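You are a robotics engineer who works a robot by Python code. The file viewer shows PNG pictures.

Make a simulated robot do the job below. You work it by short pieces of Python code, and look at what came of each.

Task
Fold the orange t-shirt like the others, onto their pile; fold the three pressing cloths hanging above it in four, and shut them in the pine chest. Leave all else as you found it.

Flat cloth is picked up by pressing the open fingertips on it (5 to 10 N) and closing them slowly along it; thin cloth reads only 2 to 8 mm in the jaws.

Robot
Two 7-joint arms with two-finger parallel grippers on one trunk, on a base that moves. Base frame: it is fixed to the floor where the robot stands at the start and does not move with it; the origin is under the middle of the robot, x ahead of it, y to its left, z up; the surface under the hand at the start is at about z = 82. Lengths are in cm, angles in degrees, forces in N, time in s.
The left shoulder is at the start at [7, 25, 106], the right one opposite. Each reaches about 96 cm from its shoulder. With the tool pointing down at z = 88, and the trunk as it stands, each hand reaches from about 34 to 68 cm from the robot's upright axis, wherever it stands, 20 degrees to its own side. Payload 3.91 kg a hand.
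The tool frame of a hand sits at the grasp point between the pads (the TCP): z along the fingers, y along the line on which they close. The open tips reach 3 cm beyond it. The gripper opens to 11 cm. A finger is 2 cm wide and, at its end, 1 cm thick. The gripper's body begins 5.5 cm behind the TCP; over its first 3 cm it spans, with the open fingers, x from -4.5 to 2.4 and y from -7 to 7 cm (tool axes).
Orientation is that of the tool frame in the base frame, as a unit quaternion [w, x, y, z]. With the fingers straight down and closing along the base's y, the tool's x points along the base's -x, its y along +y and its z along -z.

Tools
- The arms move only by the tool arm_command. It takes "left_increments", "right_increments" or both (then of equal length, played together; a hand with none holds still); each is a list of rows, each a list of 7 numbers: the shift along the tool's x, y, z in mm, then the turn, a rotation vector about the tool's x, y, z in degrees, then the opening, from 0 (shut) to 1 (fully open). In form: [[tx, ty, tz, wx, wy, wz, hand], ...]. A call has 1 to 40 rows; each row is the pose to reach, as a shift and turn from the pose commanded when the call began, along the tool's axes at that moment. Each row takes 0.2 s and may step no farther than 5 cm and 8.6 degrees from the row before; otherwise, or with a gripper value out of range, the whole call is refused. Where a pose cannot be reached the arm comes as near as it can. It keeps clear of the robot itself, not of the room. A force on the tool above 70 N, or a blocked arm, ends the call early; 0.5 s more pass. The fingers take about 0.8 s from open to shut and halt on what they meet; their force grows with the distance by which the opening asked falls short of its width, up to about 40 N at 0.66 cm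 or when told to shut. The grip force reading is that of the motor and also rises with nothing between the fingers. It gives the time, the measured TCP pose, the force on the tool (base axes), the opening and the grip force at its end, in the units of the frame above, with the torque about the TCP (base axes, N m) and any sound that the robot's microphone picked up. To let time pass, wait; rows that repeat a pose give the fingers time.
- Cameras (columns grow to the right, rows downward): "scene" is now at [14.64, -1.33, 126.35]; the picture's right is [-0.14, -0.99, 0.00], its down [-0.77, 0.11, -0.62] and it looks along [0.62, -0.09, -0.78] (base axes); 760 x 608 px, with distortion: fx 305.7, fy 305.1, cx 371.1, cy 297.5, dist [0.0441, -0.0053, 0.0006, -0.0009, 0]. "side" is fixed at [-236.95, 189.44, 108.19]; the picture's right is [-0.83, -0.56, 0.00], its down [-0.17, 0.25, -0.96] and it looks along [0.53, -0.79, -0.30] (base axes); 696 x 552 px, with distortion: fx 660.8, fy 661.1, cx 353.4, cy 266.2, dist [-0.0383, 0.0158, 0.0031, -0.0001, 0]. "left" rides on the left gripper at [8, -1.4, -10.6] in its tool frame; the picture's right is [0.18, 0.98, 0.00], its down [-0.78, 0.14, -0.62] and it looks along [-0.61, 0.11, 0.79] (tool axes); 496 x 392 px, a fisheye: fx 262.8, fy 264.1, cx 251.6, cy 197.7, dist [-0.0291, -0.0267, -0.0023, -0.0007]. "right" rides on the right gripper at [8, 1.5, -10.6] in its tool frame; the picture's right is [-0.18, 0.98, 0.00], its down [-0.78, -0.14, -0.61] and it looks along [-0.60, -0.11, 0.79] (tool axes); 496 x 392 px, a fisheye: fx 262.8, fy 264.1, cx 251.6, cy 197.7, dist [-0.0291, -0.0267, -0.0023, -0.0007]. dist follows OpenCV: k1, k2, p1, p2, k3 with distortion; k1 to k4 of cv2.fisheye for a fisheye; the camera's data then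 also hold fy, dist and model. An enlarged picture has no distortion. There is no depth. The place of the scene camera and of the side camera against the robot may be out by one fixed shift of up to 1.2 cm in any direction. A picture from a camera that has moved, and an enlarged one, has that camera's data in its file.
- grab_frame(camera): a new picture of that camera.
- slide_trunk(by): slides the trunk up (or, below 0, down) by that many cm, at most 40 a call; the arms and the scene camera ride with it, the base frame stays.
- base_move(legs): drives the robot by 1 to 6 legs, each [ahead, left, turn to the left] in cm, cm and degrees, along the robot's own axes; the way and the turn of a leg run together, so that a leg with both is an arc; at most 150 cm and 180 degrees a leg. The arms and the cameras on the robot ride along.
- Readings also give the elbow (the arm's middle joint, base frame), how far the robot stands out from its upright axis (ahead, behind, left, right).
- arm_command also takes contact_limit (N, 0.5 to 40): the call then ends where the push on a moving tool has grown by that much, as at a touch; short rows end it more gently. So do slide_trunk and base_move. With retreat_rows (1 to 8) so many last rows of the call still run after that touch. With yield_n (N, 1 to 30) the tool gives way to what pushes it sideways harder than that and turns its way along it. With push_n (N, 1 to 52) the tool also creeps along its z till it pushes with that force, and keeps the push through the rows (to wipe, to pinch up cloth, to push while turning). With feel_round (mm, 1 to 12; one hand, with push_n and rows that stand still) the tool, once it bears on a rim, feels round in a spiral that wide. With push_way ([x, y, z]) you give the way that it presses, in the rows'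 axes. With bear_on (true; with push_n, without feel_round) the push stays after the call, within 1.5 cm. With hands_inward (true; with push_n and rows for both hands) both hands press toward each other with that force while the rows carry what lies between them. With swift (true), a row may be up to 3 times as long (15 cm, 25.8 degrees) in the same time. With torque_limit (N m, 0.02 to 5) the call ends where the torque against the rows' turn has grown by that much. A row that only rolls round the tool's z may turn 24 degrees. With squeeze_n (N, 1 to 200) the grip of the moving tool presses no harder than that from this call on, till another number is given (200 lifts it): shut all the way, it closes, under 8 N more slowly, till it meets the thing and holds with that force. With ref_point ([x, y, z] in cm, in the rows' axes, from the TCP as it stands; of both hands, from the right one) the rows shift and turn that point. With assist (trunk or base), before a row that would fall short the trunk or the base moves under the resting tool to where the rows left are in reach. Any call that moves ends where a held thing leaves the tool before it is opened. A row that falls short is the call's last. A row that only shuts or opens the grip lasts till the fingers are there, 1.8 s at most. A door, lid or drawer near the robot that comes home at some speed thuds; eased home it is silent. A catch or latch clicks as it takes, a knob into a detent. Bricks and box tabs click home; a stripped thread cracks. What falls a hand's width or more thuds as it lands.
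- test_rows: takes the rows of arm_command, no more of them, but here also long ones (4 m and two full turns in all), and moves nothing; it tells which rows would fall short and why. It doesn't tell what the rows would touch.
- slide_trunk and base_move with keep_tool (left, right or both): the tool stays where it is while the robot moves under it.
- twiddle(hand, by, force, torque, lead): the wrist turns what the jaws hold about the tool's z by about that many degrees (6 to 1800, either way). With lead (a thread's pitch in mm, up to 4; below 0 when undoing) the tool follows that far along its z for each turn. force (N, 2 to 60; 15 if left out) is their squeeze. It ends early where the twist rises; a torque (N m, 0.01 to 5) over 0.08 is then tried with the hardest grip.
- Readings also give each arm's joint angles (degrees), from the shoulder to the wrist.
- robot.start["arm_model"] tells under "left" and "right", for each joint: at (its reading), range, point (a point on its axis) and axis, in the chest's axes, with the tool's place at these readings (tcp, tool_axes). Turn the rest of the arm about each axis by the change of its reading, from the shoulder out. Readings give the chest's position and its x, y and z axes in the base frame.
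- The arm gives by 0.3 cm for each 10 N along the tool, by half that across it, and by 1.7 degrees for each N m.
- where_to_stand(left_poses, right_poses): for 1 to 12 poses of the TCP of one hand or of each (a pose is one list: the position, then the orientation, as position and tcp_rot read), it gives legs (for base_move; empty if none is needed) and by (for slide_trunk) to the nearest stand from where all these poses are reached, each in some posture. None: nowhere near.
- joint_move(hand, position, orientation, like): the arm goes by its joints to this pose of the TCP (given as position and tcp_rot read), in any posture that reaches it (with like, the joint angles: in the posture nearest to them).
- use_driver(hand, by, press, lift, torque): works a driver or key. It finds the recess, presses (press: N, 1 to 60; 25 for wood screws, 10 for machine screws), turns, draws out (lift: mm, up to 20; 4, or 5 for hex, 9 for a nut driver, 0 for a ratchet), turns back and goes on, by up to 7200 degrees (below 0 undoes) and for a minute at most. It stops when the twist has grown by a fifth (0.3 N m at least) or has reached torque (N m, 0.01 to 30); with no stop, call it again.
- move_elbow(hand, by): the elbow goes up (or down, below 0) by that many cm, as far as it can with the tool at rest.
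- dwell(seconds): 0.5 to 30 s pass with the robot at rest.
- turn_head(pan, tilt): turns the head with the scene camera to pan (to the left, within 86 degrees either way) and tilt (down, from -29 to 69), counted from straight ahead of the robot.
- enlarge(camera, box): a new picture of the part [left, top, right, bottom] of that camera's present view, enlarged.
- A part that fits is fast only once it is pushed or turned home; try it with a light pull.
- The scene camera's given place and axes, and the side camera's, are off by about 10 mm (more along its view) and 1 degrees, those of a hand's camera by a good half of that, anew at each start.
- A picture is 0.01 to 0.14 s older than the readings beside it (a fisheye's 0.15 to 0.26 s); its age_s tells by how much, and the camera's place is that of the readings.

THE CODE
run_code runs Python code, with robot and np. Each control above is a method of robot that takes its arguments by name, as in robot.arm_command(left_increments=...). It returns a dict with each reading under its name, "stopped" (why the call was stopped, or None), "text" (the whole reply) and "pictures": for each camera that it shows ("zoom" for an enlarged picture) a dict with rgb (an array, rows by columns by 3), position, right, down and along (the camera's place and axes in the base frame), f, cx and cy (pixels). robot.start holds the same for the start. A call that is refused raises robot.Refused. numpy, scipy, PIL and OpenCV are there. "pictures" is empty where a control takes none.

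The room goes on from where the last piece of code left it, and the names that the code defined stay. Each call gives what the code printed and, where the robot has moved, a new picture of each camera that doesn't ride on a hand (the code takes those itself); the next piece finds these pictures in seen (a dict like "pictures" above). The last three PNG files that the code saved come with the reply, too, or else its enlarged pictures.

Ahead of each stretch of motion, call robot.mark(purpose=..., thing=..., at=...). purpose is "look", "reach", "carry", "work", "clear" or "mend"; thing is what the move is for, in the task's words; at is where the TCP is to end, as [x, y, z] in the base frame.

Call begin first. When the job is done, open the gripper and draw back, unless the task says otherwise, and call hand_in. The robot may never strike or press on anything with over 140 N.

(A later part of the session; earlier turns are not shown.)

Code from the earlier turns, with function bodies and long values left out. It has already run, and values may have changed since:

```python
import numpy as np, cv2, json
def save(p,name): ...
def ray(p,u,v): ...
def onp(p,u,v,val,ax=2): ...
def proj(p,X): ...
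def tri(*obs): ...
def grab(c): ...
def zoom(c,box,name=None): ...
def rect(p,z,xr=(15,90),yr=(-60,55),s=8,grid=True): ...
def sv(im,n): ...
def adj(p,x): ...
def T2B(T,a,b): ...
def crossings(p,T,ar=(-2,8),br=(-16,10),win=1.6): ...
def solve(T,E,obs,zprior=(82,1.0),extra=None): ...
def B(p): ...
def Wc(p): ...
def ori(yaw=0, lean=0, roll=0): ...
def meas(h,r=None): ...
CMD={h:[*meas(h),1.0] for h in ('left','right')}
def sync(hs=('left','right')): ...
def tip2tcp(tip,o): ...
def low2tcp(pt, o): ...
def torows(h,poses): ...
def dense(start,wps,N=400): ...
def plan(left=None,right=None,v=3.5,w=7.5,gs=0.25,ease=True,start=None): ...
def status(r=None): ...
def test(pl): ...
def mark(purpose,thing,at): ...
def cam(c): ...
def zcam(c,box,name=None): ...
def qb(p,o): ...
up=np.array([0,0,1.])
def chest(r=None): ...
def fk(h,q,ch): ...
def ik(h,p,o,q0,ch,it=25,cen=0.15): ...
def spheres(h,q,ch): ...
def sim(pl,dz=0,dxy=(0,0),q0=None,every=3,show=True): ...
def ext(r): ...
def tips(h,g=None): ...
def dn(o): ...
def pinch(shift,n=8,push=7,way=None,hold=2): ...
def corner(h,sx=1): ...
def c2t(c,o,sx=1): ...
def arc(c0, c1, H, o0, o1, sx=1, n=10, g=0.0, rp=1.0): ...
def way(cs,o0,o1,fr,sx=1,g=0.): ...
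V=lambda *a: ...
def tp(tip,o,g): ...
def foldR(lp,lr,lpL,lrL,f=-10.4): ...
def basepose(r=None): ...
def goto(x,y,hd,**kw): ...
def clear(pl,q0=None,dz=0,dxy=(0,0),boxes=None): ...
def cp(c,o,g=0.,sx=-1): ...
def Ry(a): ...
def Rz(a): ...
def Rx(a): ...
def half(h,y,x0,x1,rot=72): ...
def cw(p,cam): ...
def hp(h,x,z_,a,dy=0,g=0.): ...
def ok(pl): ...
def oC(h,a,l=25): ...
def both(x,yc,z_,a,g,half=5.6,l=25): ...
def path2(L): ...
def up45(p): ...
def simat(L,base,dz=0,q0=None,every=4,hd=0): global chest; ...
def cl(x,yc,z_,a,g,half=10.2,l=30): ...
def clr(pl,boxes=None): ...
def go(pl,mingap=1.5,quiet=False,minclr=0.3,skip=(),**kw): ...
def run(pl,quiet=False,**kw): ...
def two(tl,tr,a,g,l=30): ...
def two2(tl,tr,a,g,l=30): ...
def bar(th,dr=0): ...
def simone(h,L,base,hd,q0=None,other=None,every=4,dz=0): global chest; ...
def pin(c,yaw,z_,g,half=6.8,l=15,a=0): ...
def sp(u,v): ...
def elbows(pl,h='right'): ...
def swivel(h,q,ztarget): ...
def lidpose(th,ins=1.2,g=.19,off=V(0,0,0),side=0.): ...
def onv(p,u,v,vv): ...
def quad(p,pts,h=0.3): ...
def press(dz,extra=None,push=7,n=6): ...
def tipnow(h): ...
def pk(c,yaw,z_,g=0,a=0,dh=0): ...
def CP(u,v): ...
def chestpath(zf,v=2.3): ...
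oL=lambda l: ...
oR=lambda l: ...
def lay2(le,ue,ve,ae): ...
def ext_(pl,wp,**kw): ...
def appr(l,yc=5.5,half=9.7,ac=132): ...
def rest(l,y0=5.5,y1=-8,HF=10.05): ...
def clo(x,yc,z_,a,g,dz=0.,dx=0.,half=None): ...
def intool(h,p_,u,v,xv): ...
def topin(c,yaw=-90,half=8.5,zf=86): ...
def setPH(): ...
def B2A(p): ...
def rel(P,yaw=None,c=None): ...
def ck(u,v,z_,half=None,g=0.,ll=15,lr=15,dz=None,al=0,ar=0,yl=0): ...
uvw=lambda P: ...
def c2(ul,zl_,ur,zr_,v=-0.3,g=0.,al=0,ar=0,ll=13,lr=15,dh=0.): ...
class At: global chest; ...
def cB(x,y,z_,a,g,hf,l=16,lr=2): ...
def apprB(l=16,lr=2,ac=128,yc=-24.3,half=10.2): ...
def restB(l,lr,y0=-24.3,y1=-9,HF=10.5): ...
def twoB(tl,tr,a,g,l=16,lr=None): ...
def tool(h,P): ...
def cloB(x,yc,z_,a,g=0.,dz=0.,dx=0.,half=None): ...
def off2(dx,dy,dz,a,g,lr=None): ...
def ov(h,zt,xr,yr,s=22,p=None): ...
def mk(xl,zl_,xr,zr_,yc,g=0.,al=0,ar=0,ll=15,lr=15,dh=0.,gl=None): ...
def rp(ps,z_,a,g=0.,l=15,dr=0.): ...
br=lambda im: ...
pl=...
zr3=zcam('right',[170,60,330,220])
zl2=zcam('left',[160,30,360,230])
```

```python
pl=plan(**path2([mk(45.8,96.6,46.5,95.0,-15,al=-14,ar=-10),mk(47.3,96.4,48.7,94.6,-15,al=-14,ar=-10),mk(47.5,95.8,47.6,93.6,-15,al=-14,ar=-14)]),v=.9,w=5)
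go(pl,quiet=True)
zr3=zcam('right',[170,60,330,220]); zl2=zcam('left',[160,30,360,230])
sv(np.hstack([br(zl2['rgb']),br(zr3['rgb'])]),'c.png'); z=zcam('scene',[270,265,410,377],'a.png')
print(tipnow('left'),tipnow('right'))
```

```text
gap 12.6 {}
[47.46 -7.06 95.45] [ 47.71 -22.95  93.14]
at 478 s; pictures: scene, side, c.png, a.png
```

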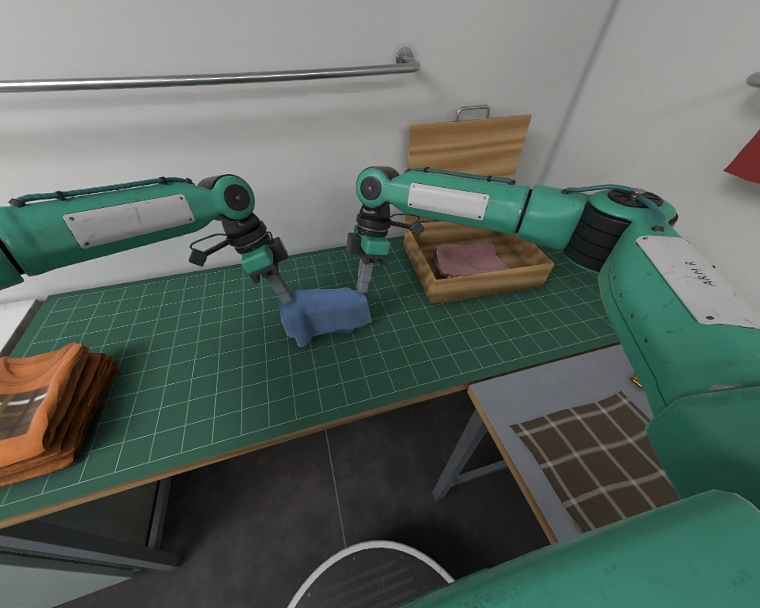

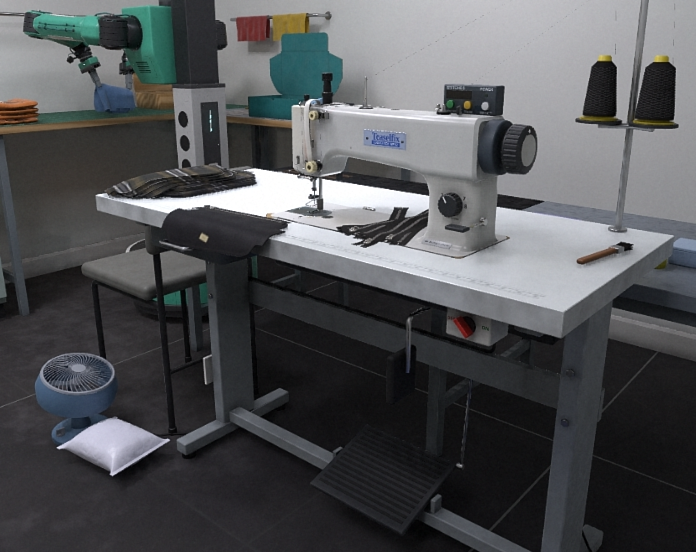

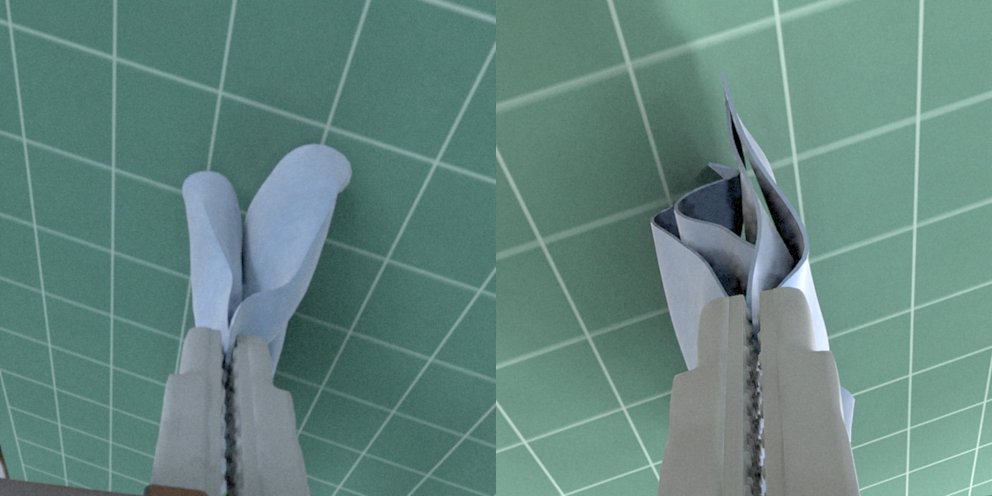

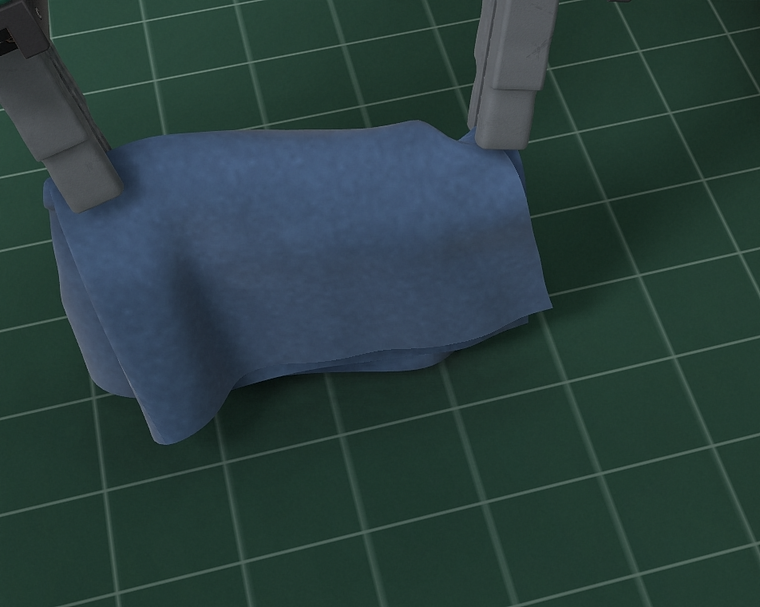

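```python
pl=plan(**path2([mk(47.2,98.0,47.3,96.9,-15,al=-14,ar=-14),mk(49.3,97.4,49.6,95.9,-15,al=-14,ar=-14),mk(50.8,96.4,50.6,94.6,-15,al=-14,ar=-14),mk(51.3,95.7,50.4,93.6,-15,al=-14,ar=-16)]),v=1.0,w=5)
go(pl,quiet=True)
zr3=zcam('right',[170,60,330,220]); zl2=zcam('left',[160,30,360,230])
sv(np.hstack([br(zl2['rgb']),br(zr3['rgb'])]),'c.png'); z=zcam('scene',[265,255,405,367],'a.png')
print(tipnow('left'),tipnow('right'))
```

```text
gap 12.7 {}
[51.34 -7.12 95.26] [ 50.53 -22.96  93.1 ]
at 481 s; pictures: scene, side, c.png, a.png
```

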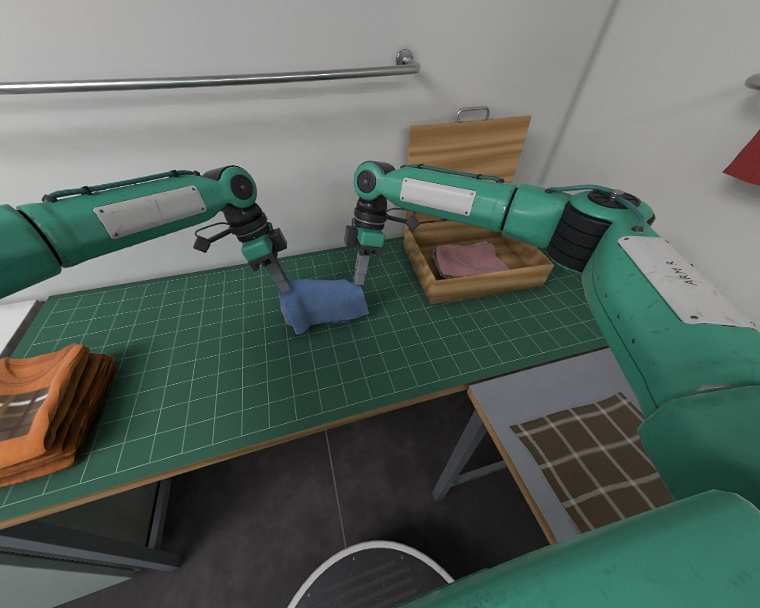

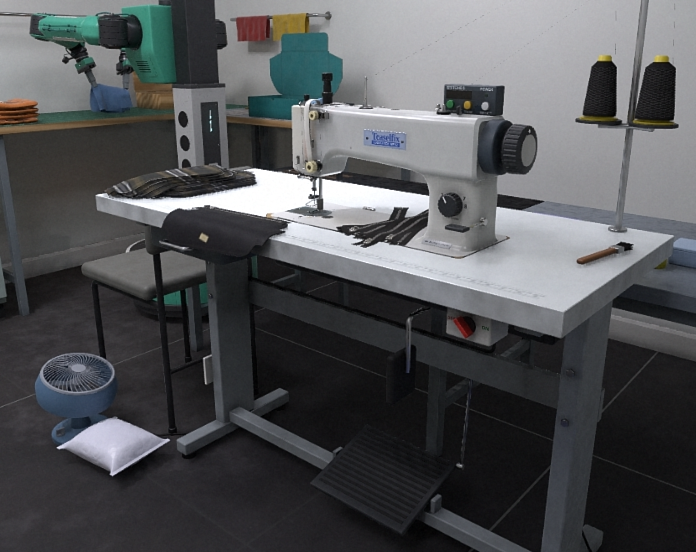

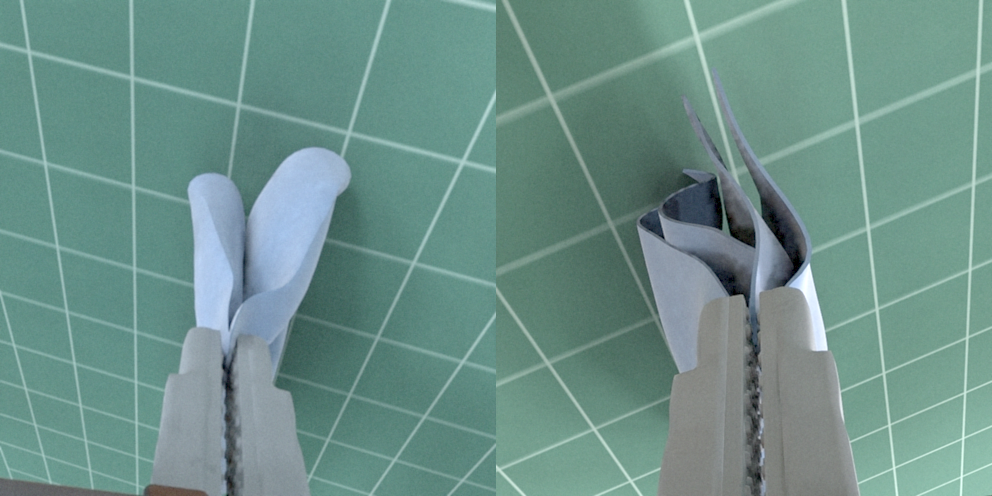

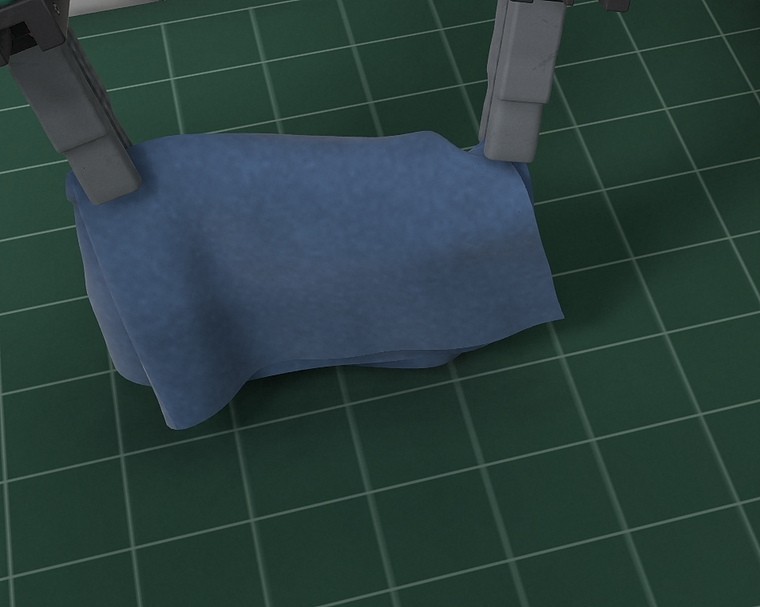

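```python
pl=plan(**path2([mk(47,98.4,46.5,97.4,-16,al=-14,ar=-6),mk(43,99.2,42.5,98.6,-18,al=-14,ar=0)]),v=1.8,w=5)
go(pl,quiet=True)
zr3=zcam('right',[215,65,295,145]); zl2=zcam('left',[160,30,360,230])
sv(np.hstack([br(zl2['rgb']),br(zr3['rgb'])]),'c.png'); z=zcam('scene',[280,265,420,377],'a.png')
print(tipnow('left'),tipnow('right'))
```

```text
gap 12.7 {}
[43.   -9.98 98.85] [ 42.63 -26.05  98.19]
at 484 s; pictures: scene, side, c.png, a.png
```

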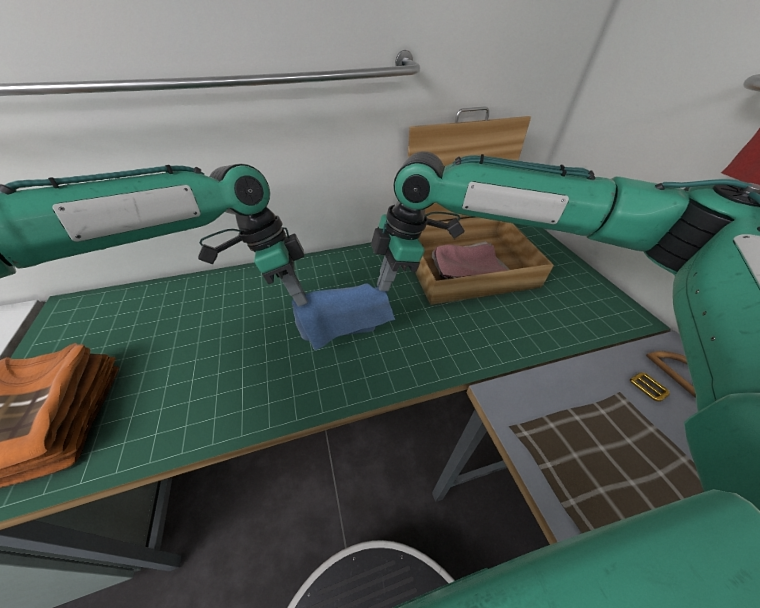

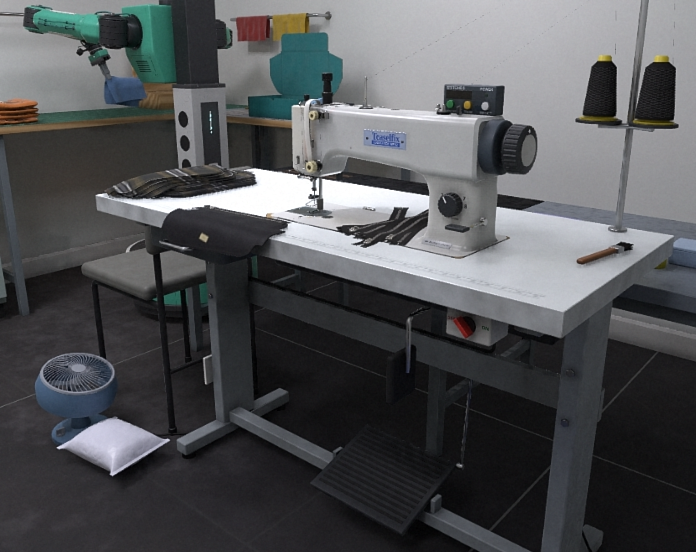

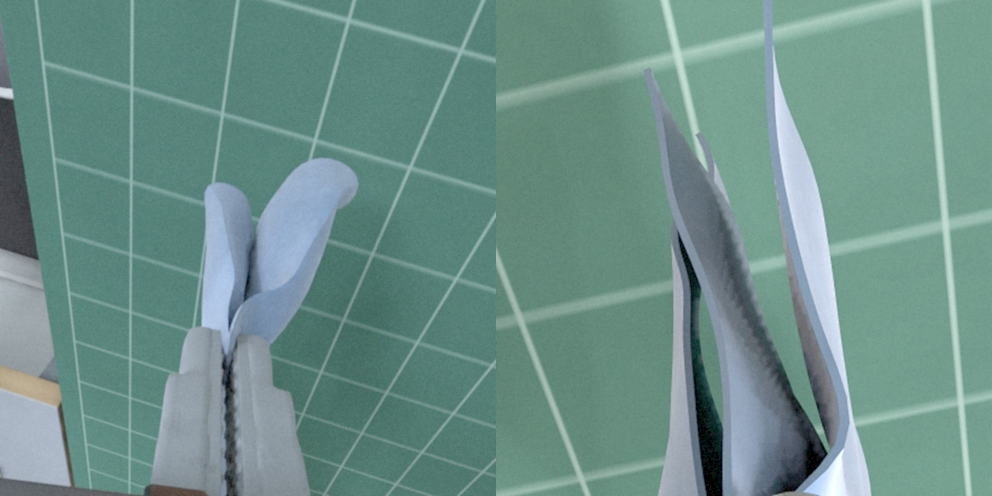

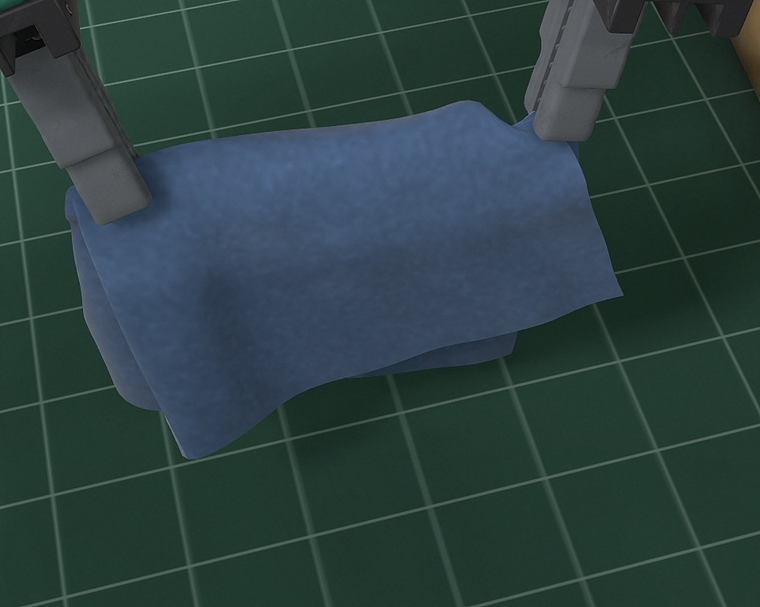

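```python
pl=plan(**path2([mk(43.5,98.2,43.0,97.0,-17.8,al=-14,ar=-2),mk(47.3,97.4,47.3,96.0,-17,al=-14,ar=-4),mk(48.8,96.8,48.6,95.0,-16.5,al=-14,ar=-6)]),v=1.0,w=5)
go(pl,quiet=True)
zr3=zcam('right',[190,60,320,190]); zl2=zcam('left',[160,30,360,230])
sv(np.hstack([br(zl2['rgb']),br(zr3['rgb'])]),'c.png'); z=zcam('scene',[270,255,410,367],'a.png')
print(tipnow('left'),tipnow('right'))
```

```text
gap 12.7 {}
[48.79 -8.56 96.35] [ 48.69 -24.55  94.58]
at 488 s; pictures: scene, side, c.png, a.png
```

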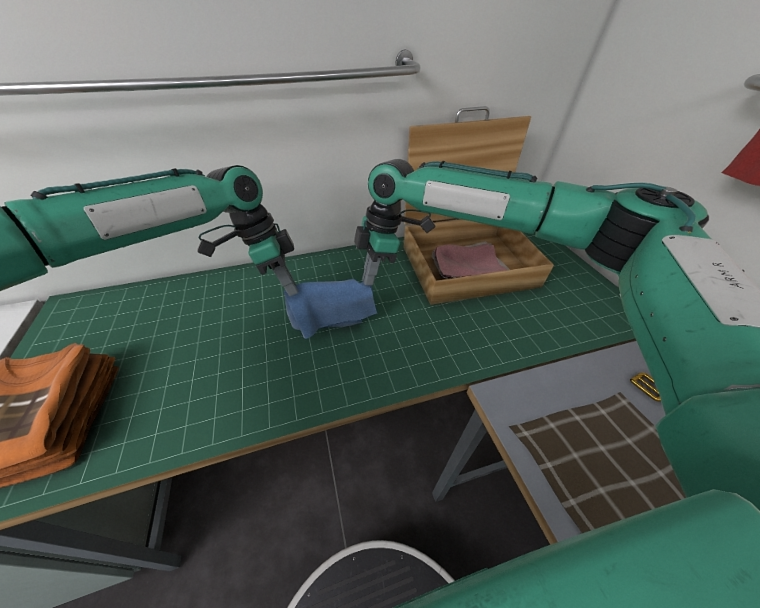

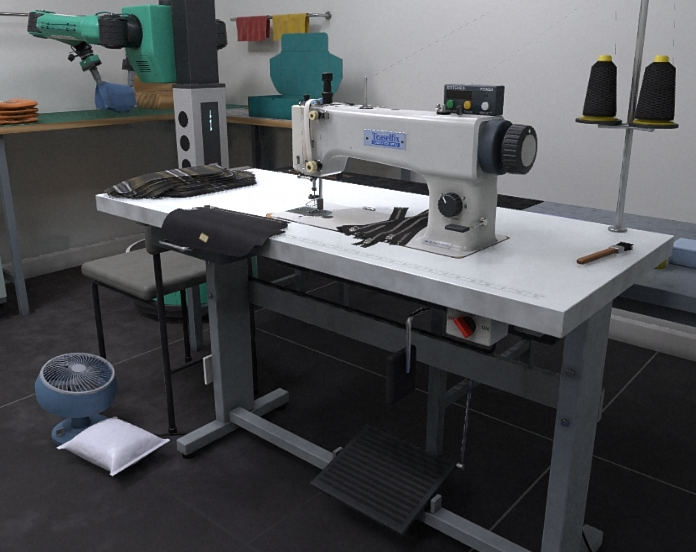

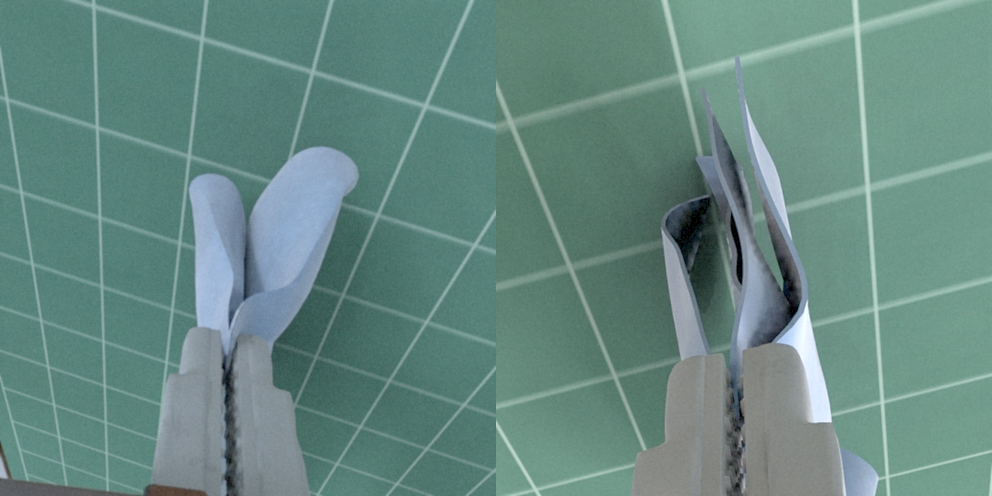

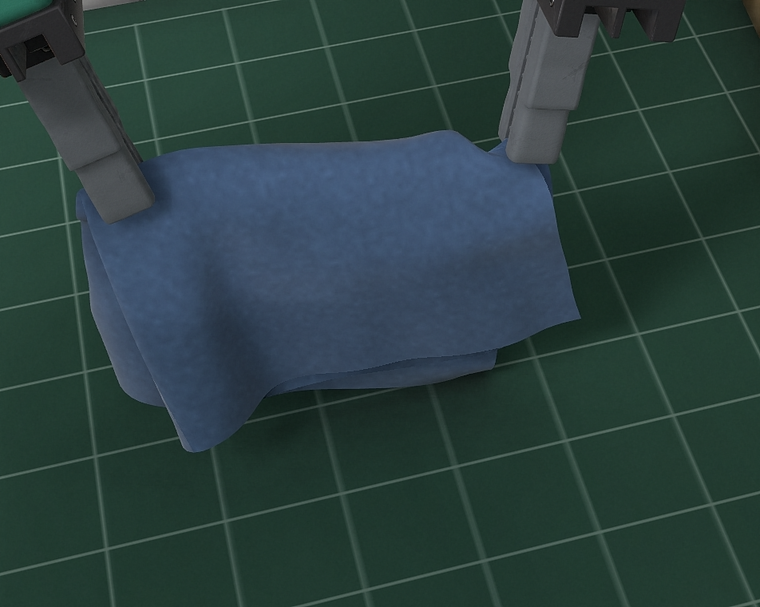

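```python
pl=plan(**path2([mk(49.8,95.4,49.0,93.5,-16.3,al=-14,ar=-8),mk(53.3,93.9,51.6,92.4,-16,al=-14,ar=-8),mk(56.5,90.7,54.2,89.3,-15.6,al=-10,ar=-8)]),v=1.1,w=5)
go(pl,quiet=True)
zr3=zcam('right',[180,60,360,220]); zl2=zcam('left',[140,30,360,230])
sv(np.hstack([br(zl2['rgb']),br(zr3['rgb'])]),'c.png'); z=zcam('scene',[265,250,405,362],'a.png')
sv(rect(z,82.5,xr=(40,70),yr=(-34,4),s=20),'b.png')
print(tipnow('left'),tipnow('right'))
```

```text
gap 12.7 {}
[56.48 -7.69 90.23] [ 54.27 -23.58  88.84]
at 491 s; pictures: scene, side, c.png, a.png, b.png
```

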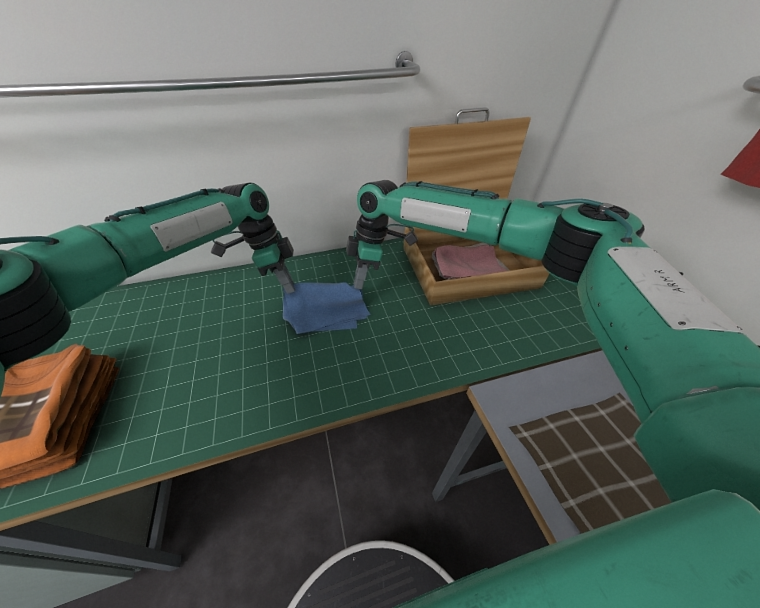

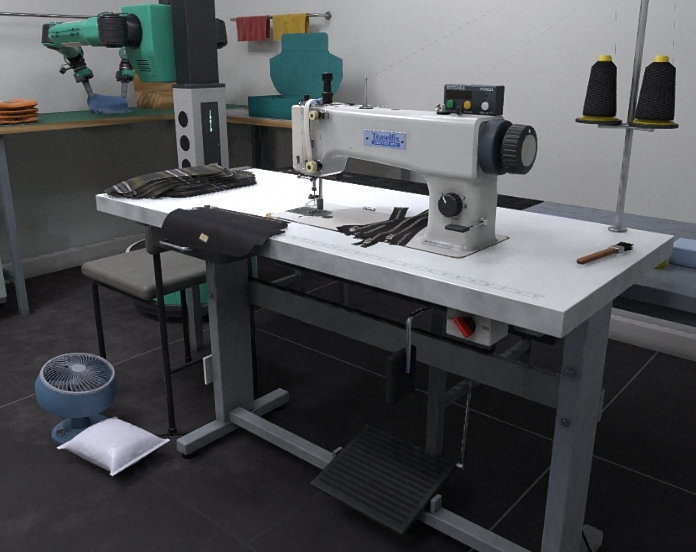

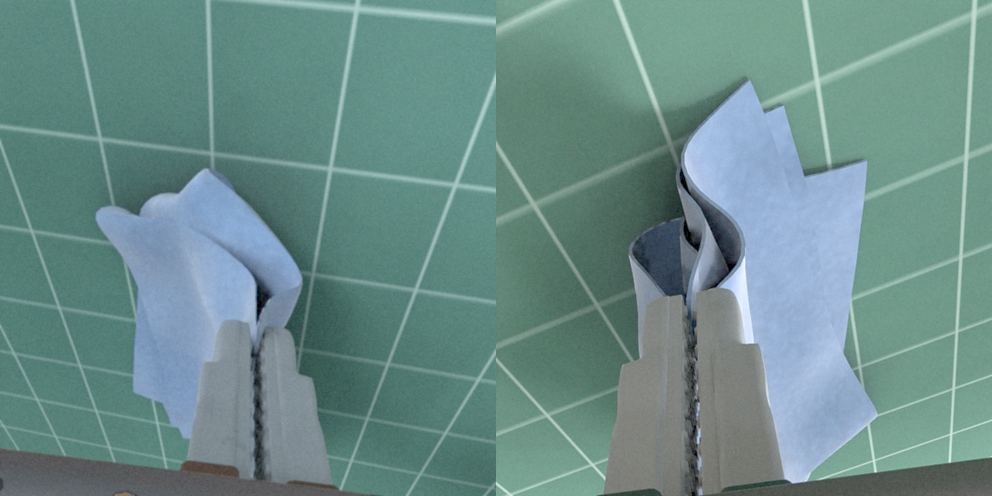

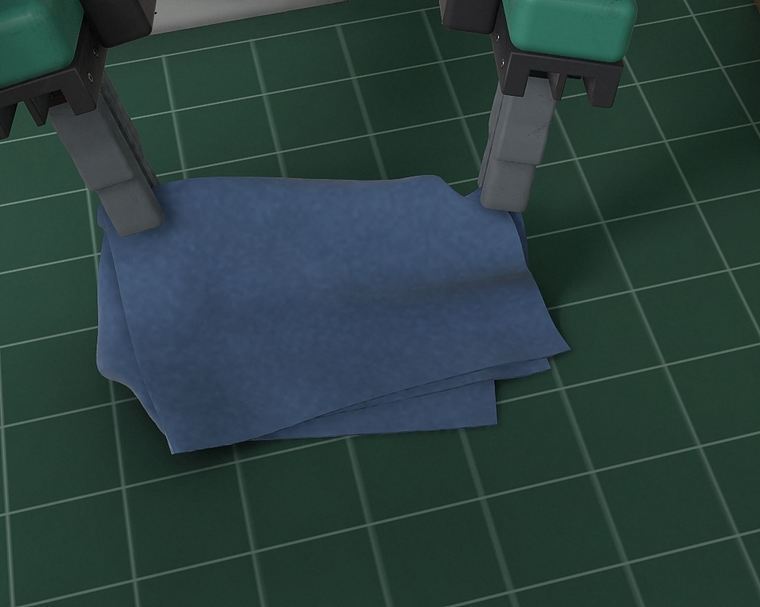

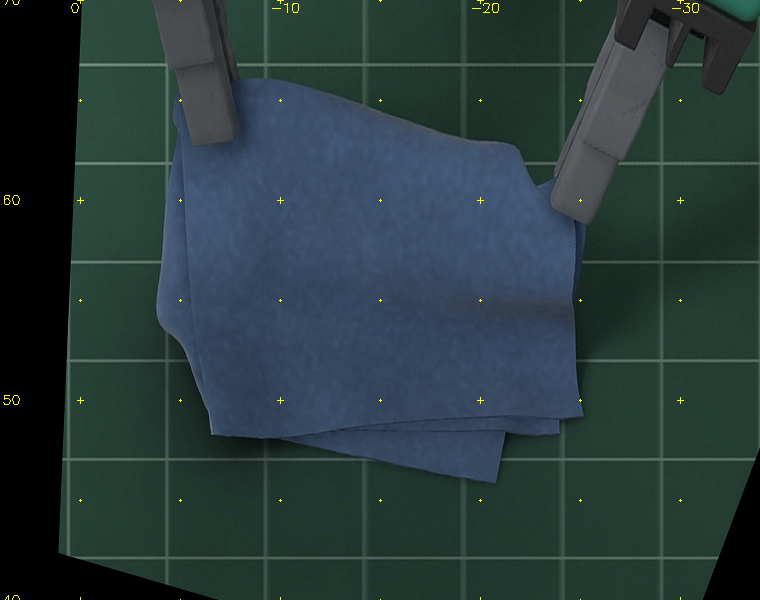

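```python
pl=plan(**path2([mk(59.3,88,56.4,86.6,-15.3,al=-3,ar=-12),mk(61.5,85.4,57.6,84.5,-15.0,al=5,ar=-15)]),v=1.1,w=5)
go(pl)
zr3=zcam('right',[180,60,400,240]); zl2=zcam('left',[110,40,350,240])
sv(np.hstack([br(zl2['rgb']),br(zr3['rgb'])]),'c.png'); z=zcam('scene',[265,245,405,357],'a.png')
sv(rect(z,82.5,xr=(40,70),yr=(-34,4),s=20),'b.png')
print(tipnow('left'),tipnow('right'))
```

```text
gap 12.7 {('left', 'table'): (3.5, 8, 20), ('right', 'table'): (2.6, 8, 20)}
left p [61.52 -6.44 87.78] z [ 0.01 -0.26 -0.96] F [-0.04 -0.61 -0.4 ] open 0.32 gf 40.2 q [  86    8 -104   48  109  -66  -69] elb [ 32.  20. 115.]
right p [ 58.28 -23.73  86.75] z [-0.19  0.31 -0.93] F [1.04 0.61 0.8 ] open 0.2 gf 40.0 q [ 78  22 -88  54 104 -82 -45] elb [ 29. -47. 110.]
t 493.0 stopped None
[61.55 -7.23 84.89] [ 57.72 -22.8   83.95]
at 493 s; pictures: scene, side, c.png, a.png, b.png
```

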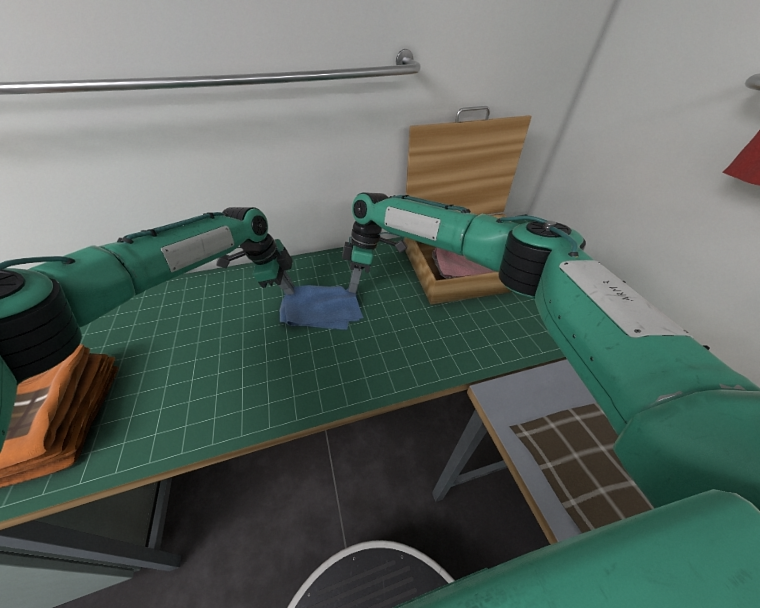

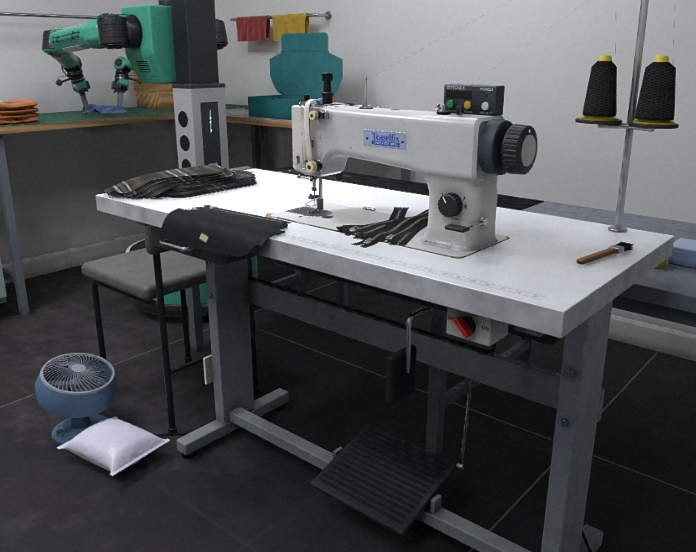

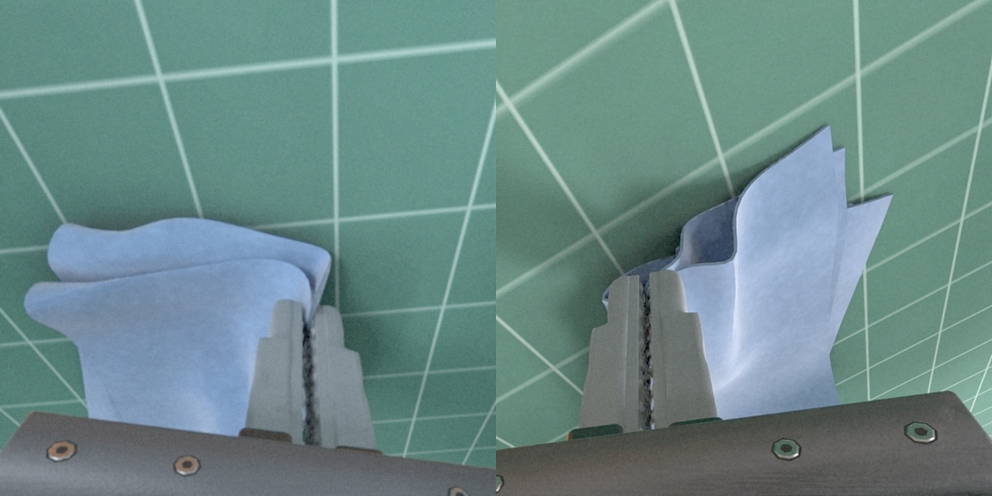

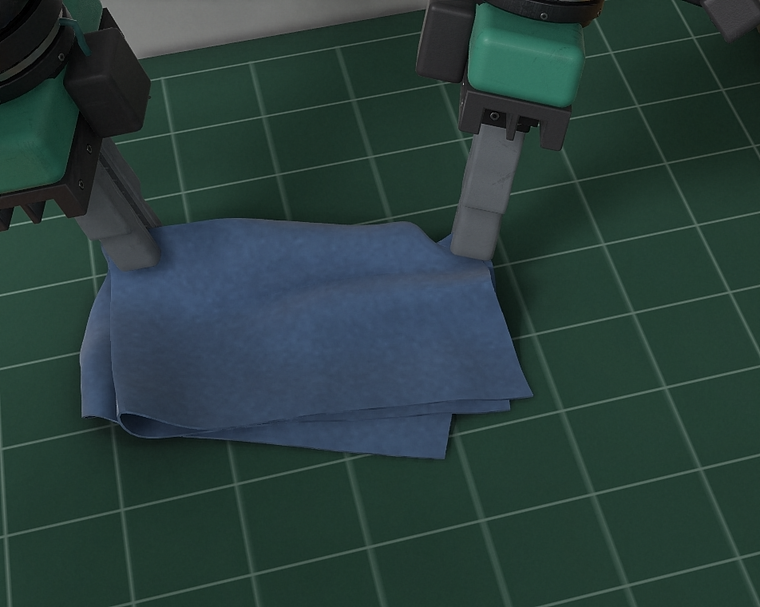

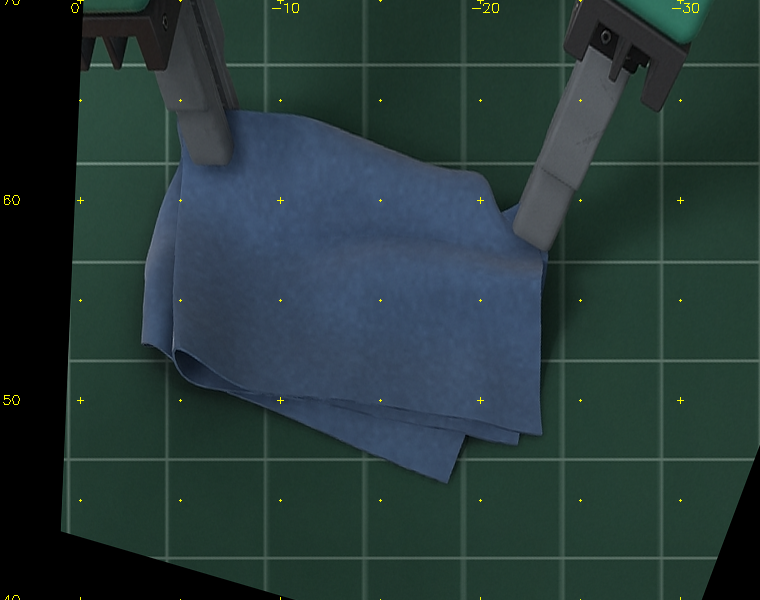

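```python
o0=CMD['right'][1]; t0=CMD['right'][0]+o0.apply([0,0,3])
oT=lambda yw,l=28,roll=0:Rz(yw)*oC('right',roll,l)
Rr=[tp(t0+V(0.2,-0.1,0.1),o0,.13),tp(t0+V(0.4,-1.6,1.2),o0,.16),tp(V(56,-26,89),oT(-35,17,-6),.25),tp(V(50,-22,90),oT(-80,24),.3),tp(V(49.3,-18.5,86.5),oT(-103,28),.3)]
pl=plan(right=Rr,v=2.2,w=7.5,gs=.1)
test(pl); sim(pl,every=4)
mark('mend','blue pressing cloth',pl['right'][-1][0])
go(pl)
zr3=zcam('right',[120,30,380,230]); zl2=zcam('left',[110,40,350,240])
sv(np.hstack([br(zl2['rgb']),br(zr3['rgb'])]),'c.png'); z=zcam('scene',[265,245,405,357],'a.png')
sv(br(ov('right',82.5,(42,56),(-28,-8),45,p=zr3)),'b.png')
```

```text
17 every row is in reach
0 err 0.0 gap 13.1 tab 8.6 xhi 67 [  86    8 -104   48  109  -66  -69] [ 78  22 -86  53 103 -82 -45]
4 err 0.0 gap 15.5 tab 10.5 xhi 66 [  86    8 -104   48  109  -66  -69] [ 79  31 -85  68  97 -76 -28]
8 err 0.0 gap 14.2 tab 10.5 xhi 66 [  86    8 -104   48  109  -66  -69] [ 80  40 -87  92  80 -68  16]
12 err 0.0 gap 11.2 tab 10.5 xhi 66 [  86    8 -104   48  109  -66  -69] [ 80  37 -89 104  60 -75  62]
16 err 0.0 gap 6.8 tab 10.0 xhi 66 [  86    8 -104   48  109  -66  -69] [ 77  29 -92 102  49 -84  91]
{'err': 0.0, 'gap': 6.8, 'table': 8.6, 'xmax': 66.9}
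gap 6.8 {('right', 'table'): (2.6, 0, 20)}
left p [61.45 -6.45 87.82] z [ 0.01 -0.26 -0.96] F [ 0.   0.  -0.5] open 0.32 gf 39.9 q [  86    8 -104   48  109  -66  -69] elb [ 32.  20. 115.]
right p [ 47.98 -18.26  88.7 ] z [ 0.45 -0.11 -0.88] F [-0.6  -0.06 -0.2 ] open 3.25 gf 0.1 q [ 83  28 -99 102  52 -80  94] elb [ 28. -51. 113.]
t 496.8 stopped None
at 497 s; pictures: scene, side, c.png, a.png, b.png
```

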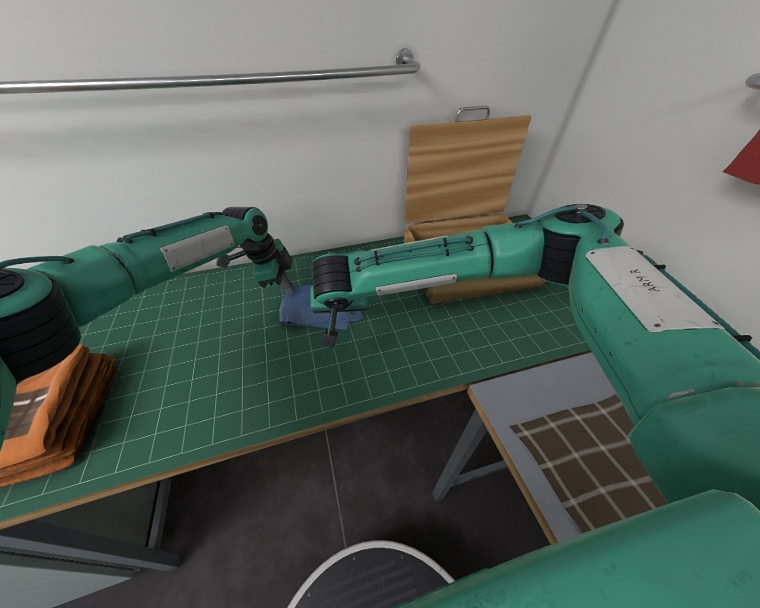

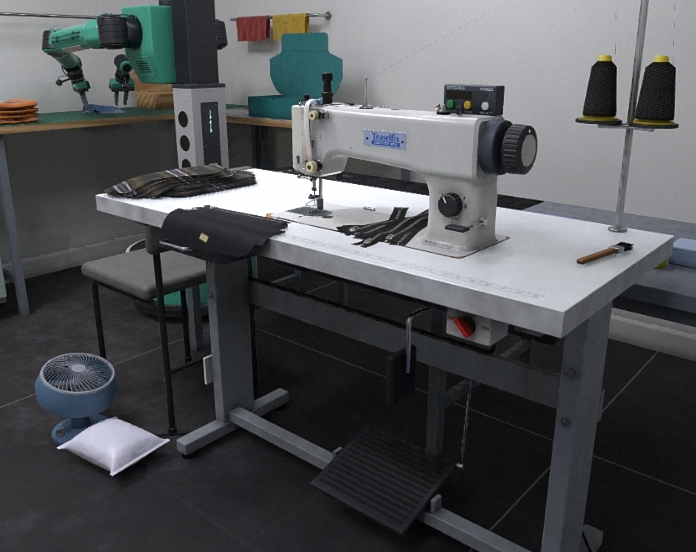

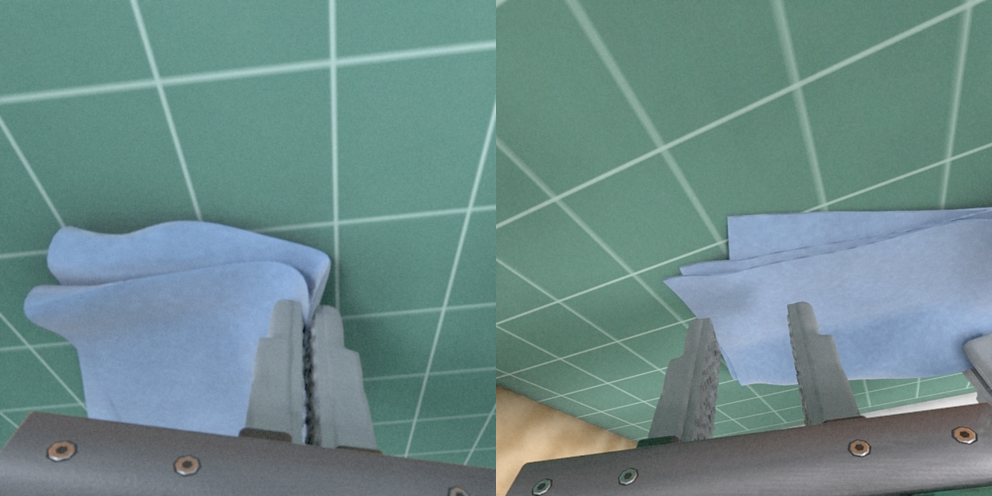

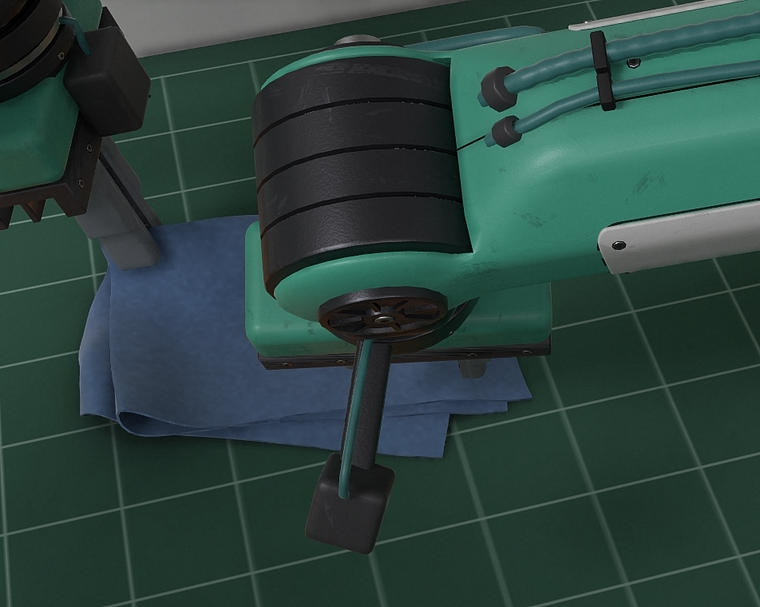

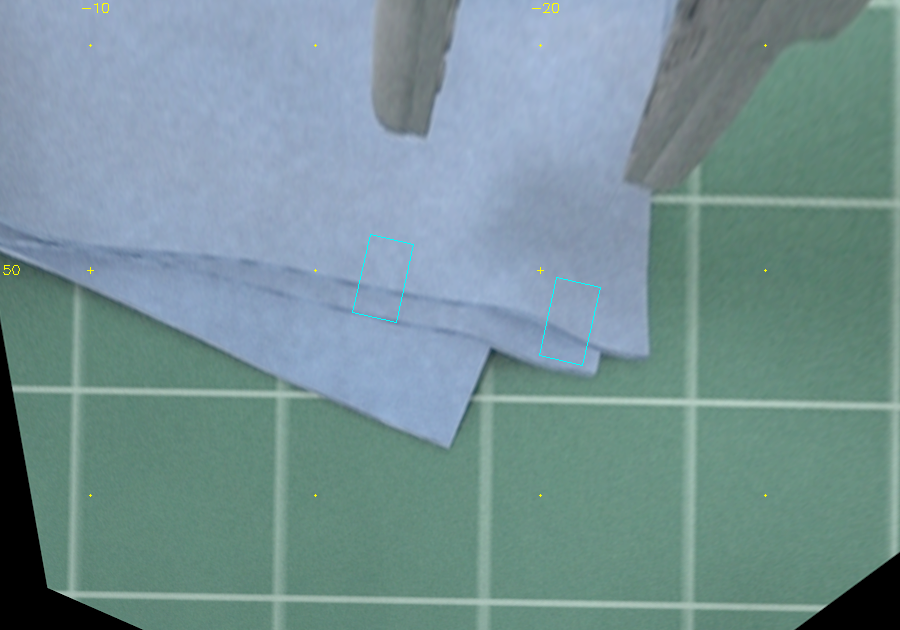

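```python
oP=oT(-99.5,28,-4)
cP=V(48.62,-18.25,82.45)
def cpose(c,o,g): return (np.array(c)-o.apply([1,0,3]),o,g)
pl=plan(right=[cpose(cP+V(0,0,1.0),oP,.33)],v=1.2,w=5)
go(pl,quiet=True)
def press1(h,dz,push=8,n=6):
    p,o,g=CMD[h]; r=run({h:[(p-(dz-0.4)*up,o,g)]+[(p-dz*up,o,g)]*n},push_n=push,push_way=dn(o),quiet=True)
    print('F',Wc(r[h+'_wrist_force']),corner(h))
press1('right',0.7,push=8)
zr3=zcam('right',[190,95,320,195]); sv(br(zr3['rgb']),'c.png')
sv(br(ov('right',82.5,(44,53),(-24,-12),70,p=zr3)),'b.png')
```

```text
gap 6.8 {('right', 'table'): (1.9, 4, 20)}
F [-0.91 -0.9   7.1 ] [ 48.67 -18.4   82.03]
at 500 s; pictures: scene, side, c.png, b.png
```

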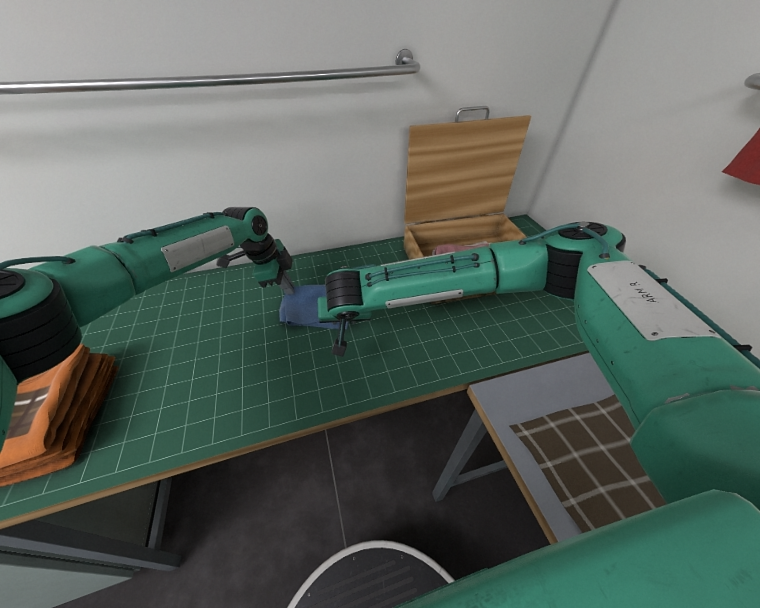

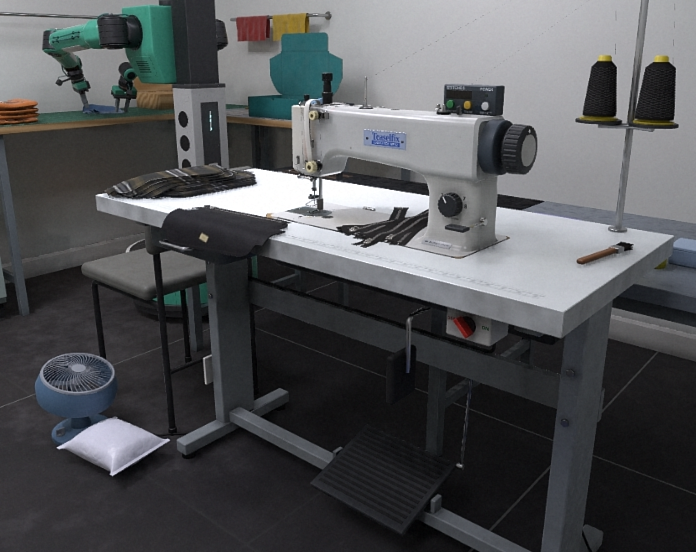

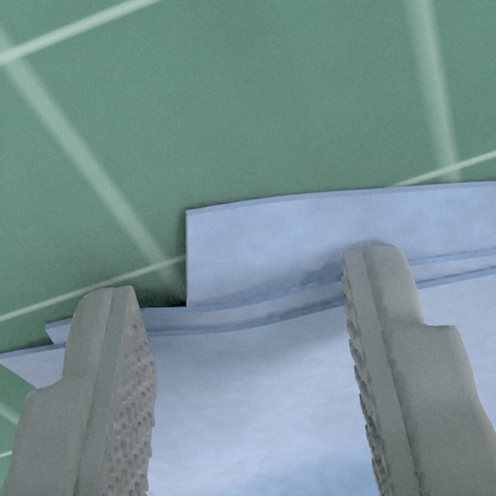

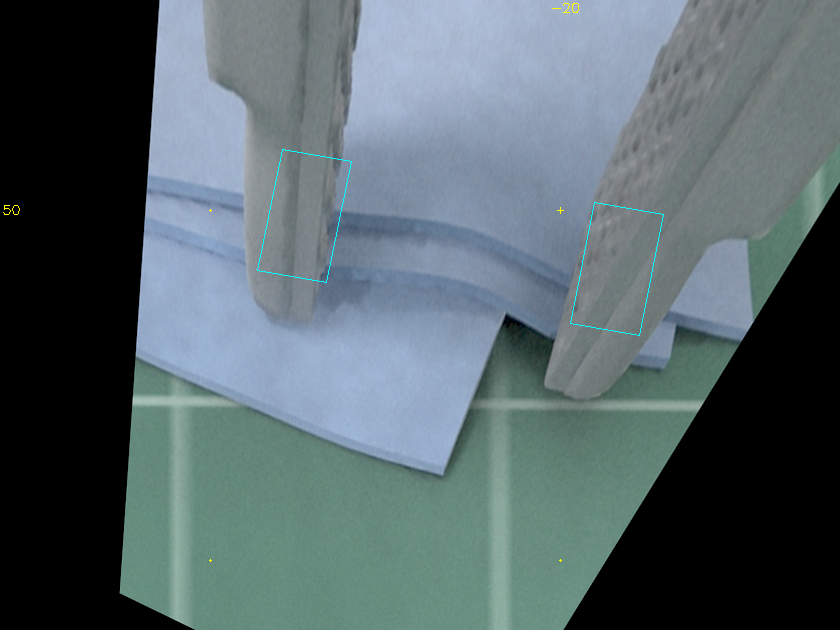

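```python
c0=corner('right')
pl=plan(right=[cpose(c0+V(0.05,0,0.7),oP,.33),cpose(c0+V(0.85,-0.15,0.8),oP,.33)],v=.8,w=5,ease=False)
go(pl,quiet=True)
press1('right',0.8,push=8)
zr3=zcam('right',[190,95,320,195]); sv(br(zr3['rgb']),'c.png')
sv(br(ov('right',82.2,(44,53),(-24,-12),70,p=zr3)),'b.png')
```

```text
gap 7.1 {('right', 'table'): (1.2, 0, 20)}
F [-0.58 -0.26  8.1 ] [ 49.57 -18.49  82.21]
at 502 s; pictures: scene, side, c.png, b.png
```

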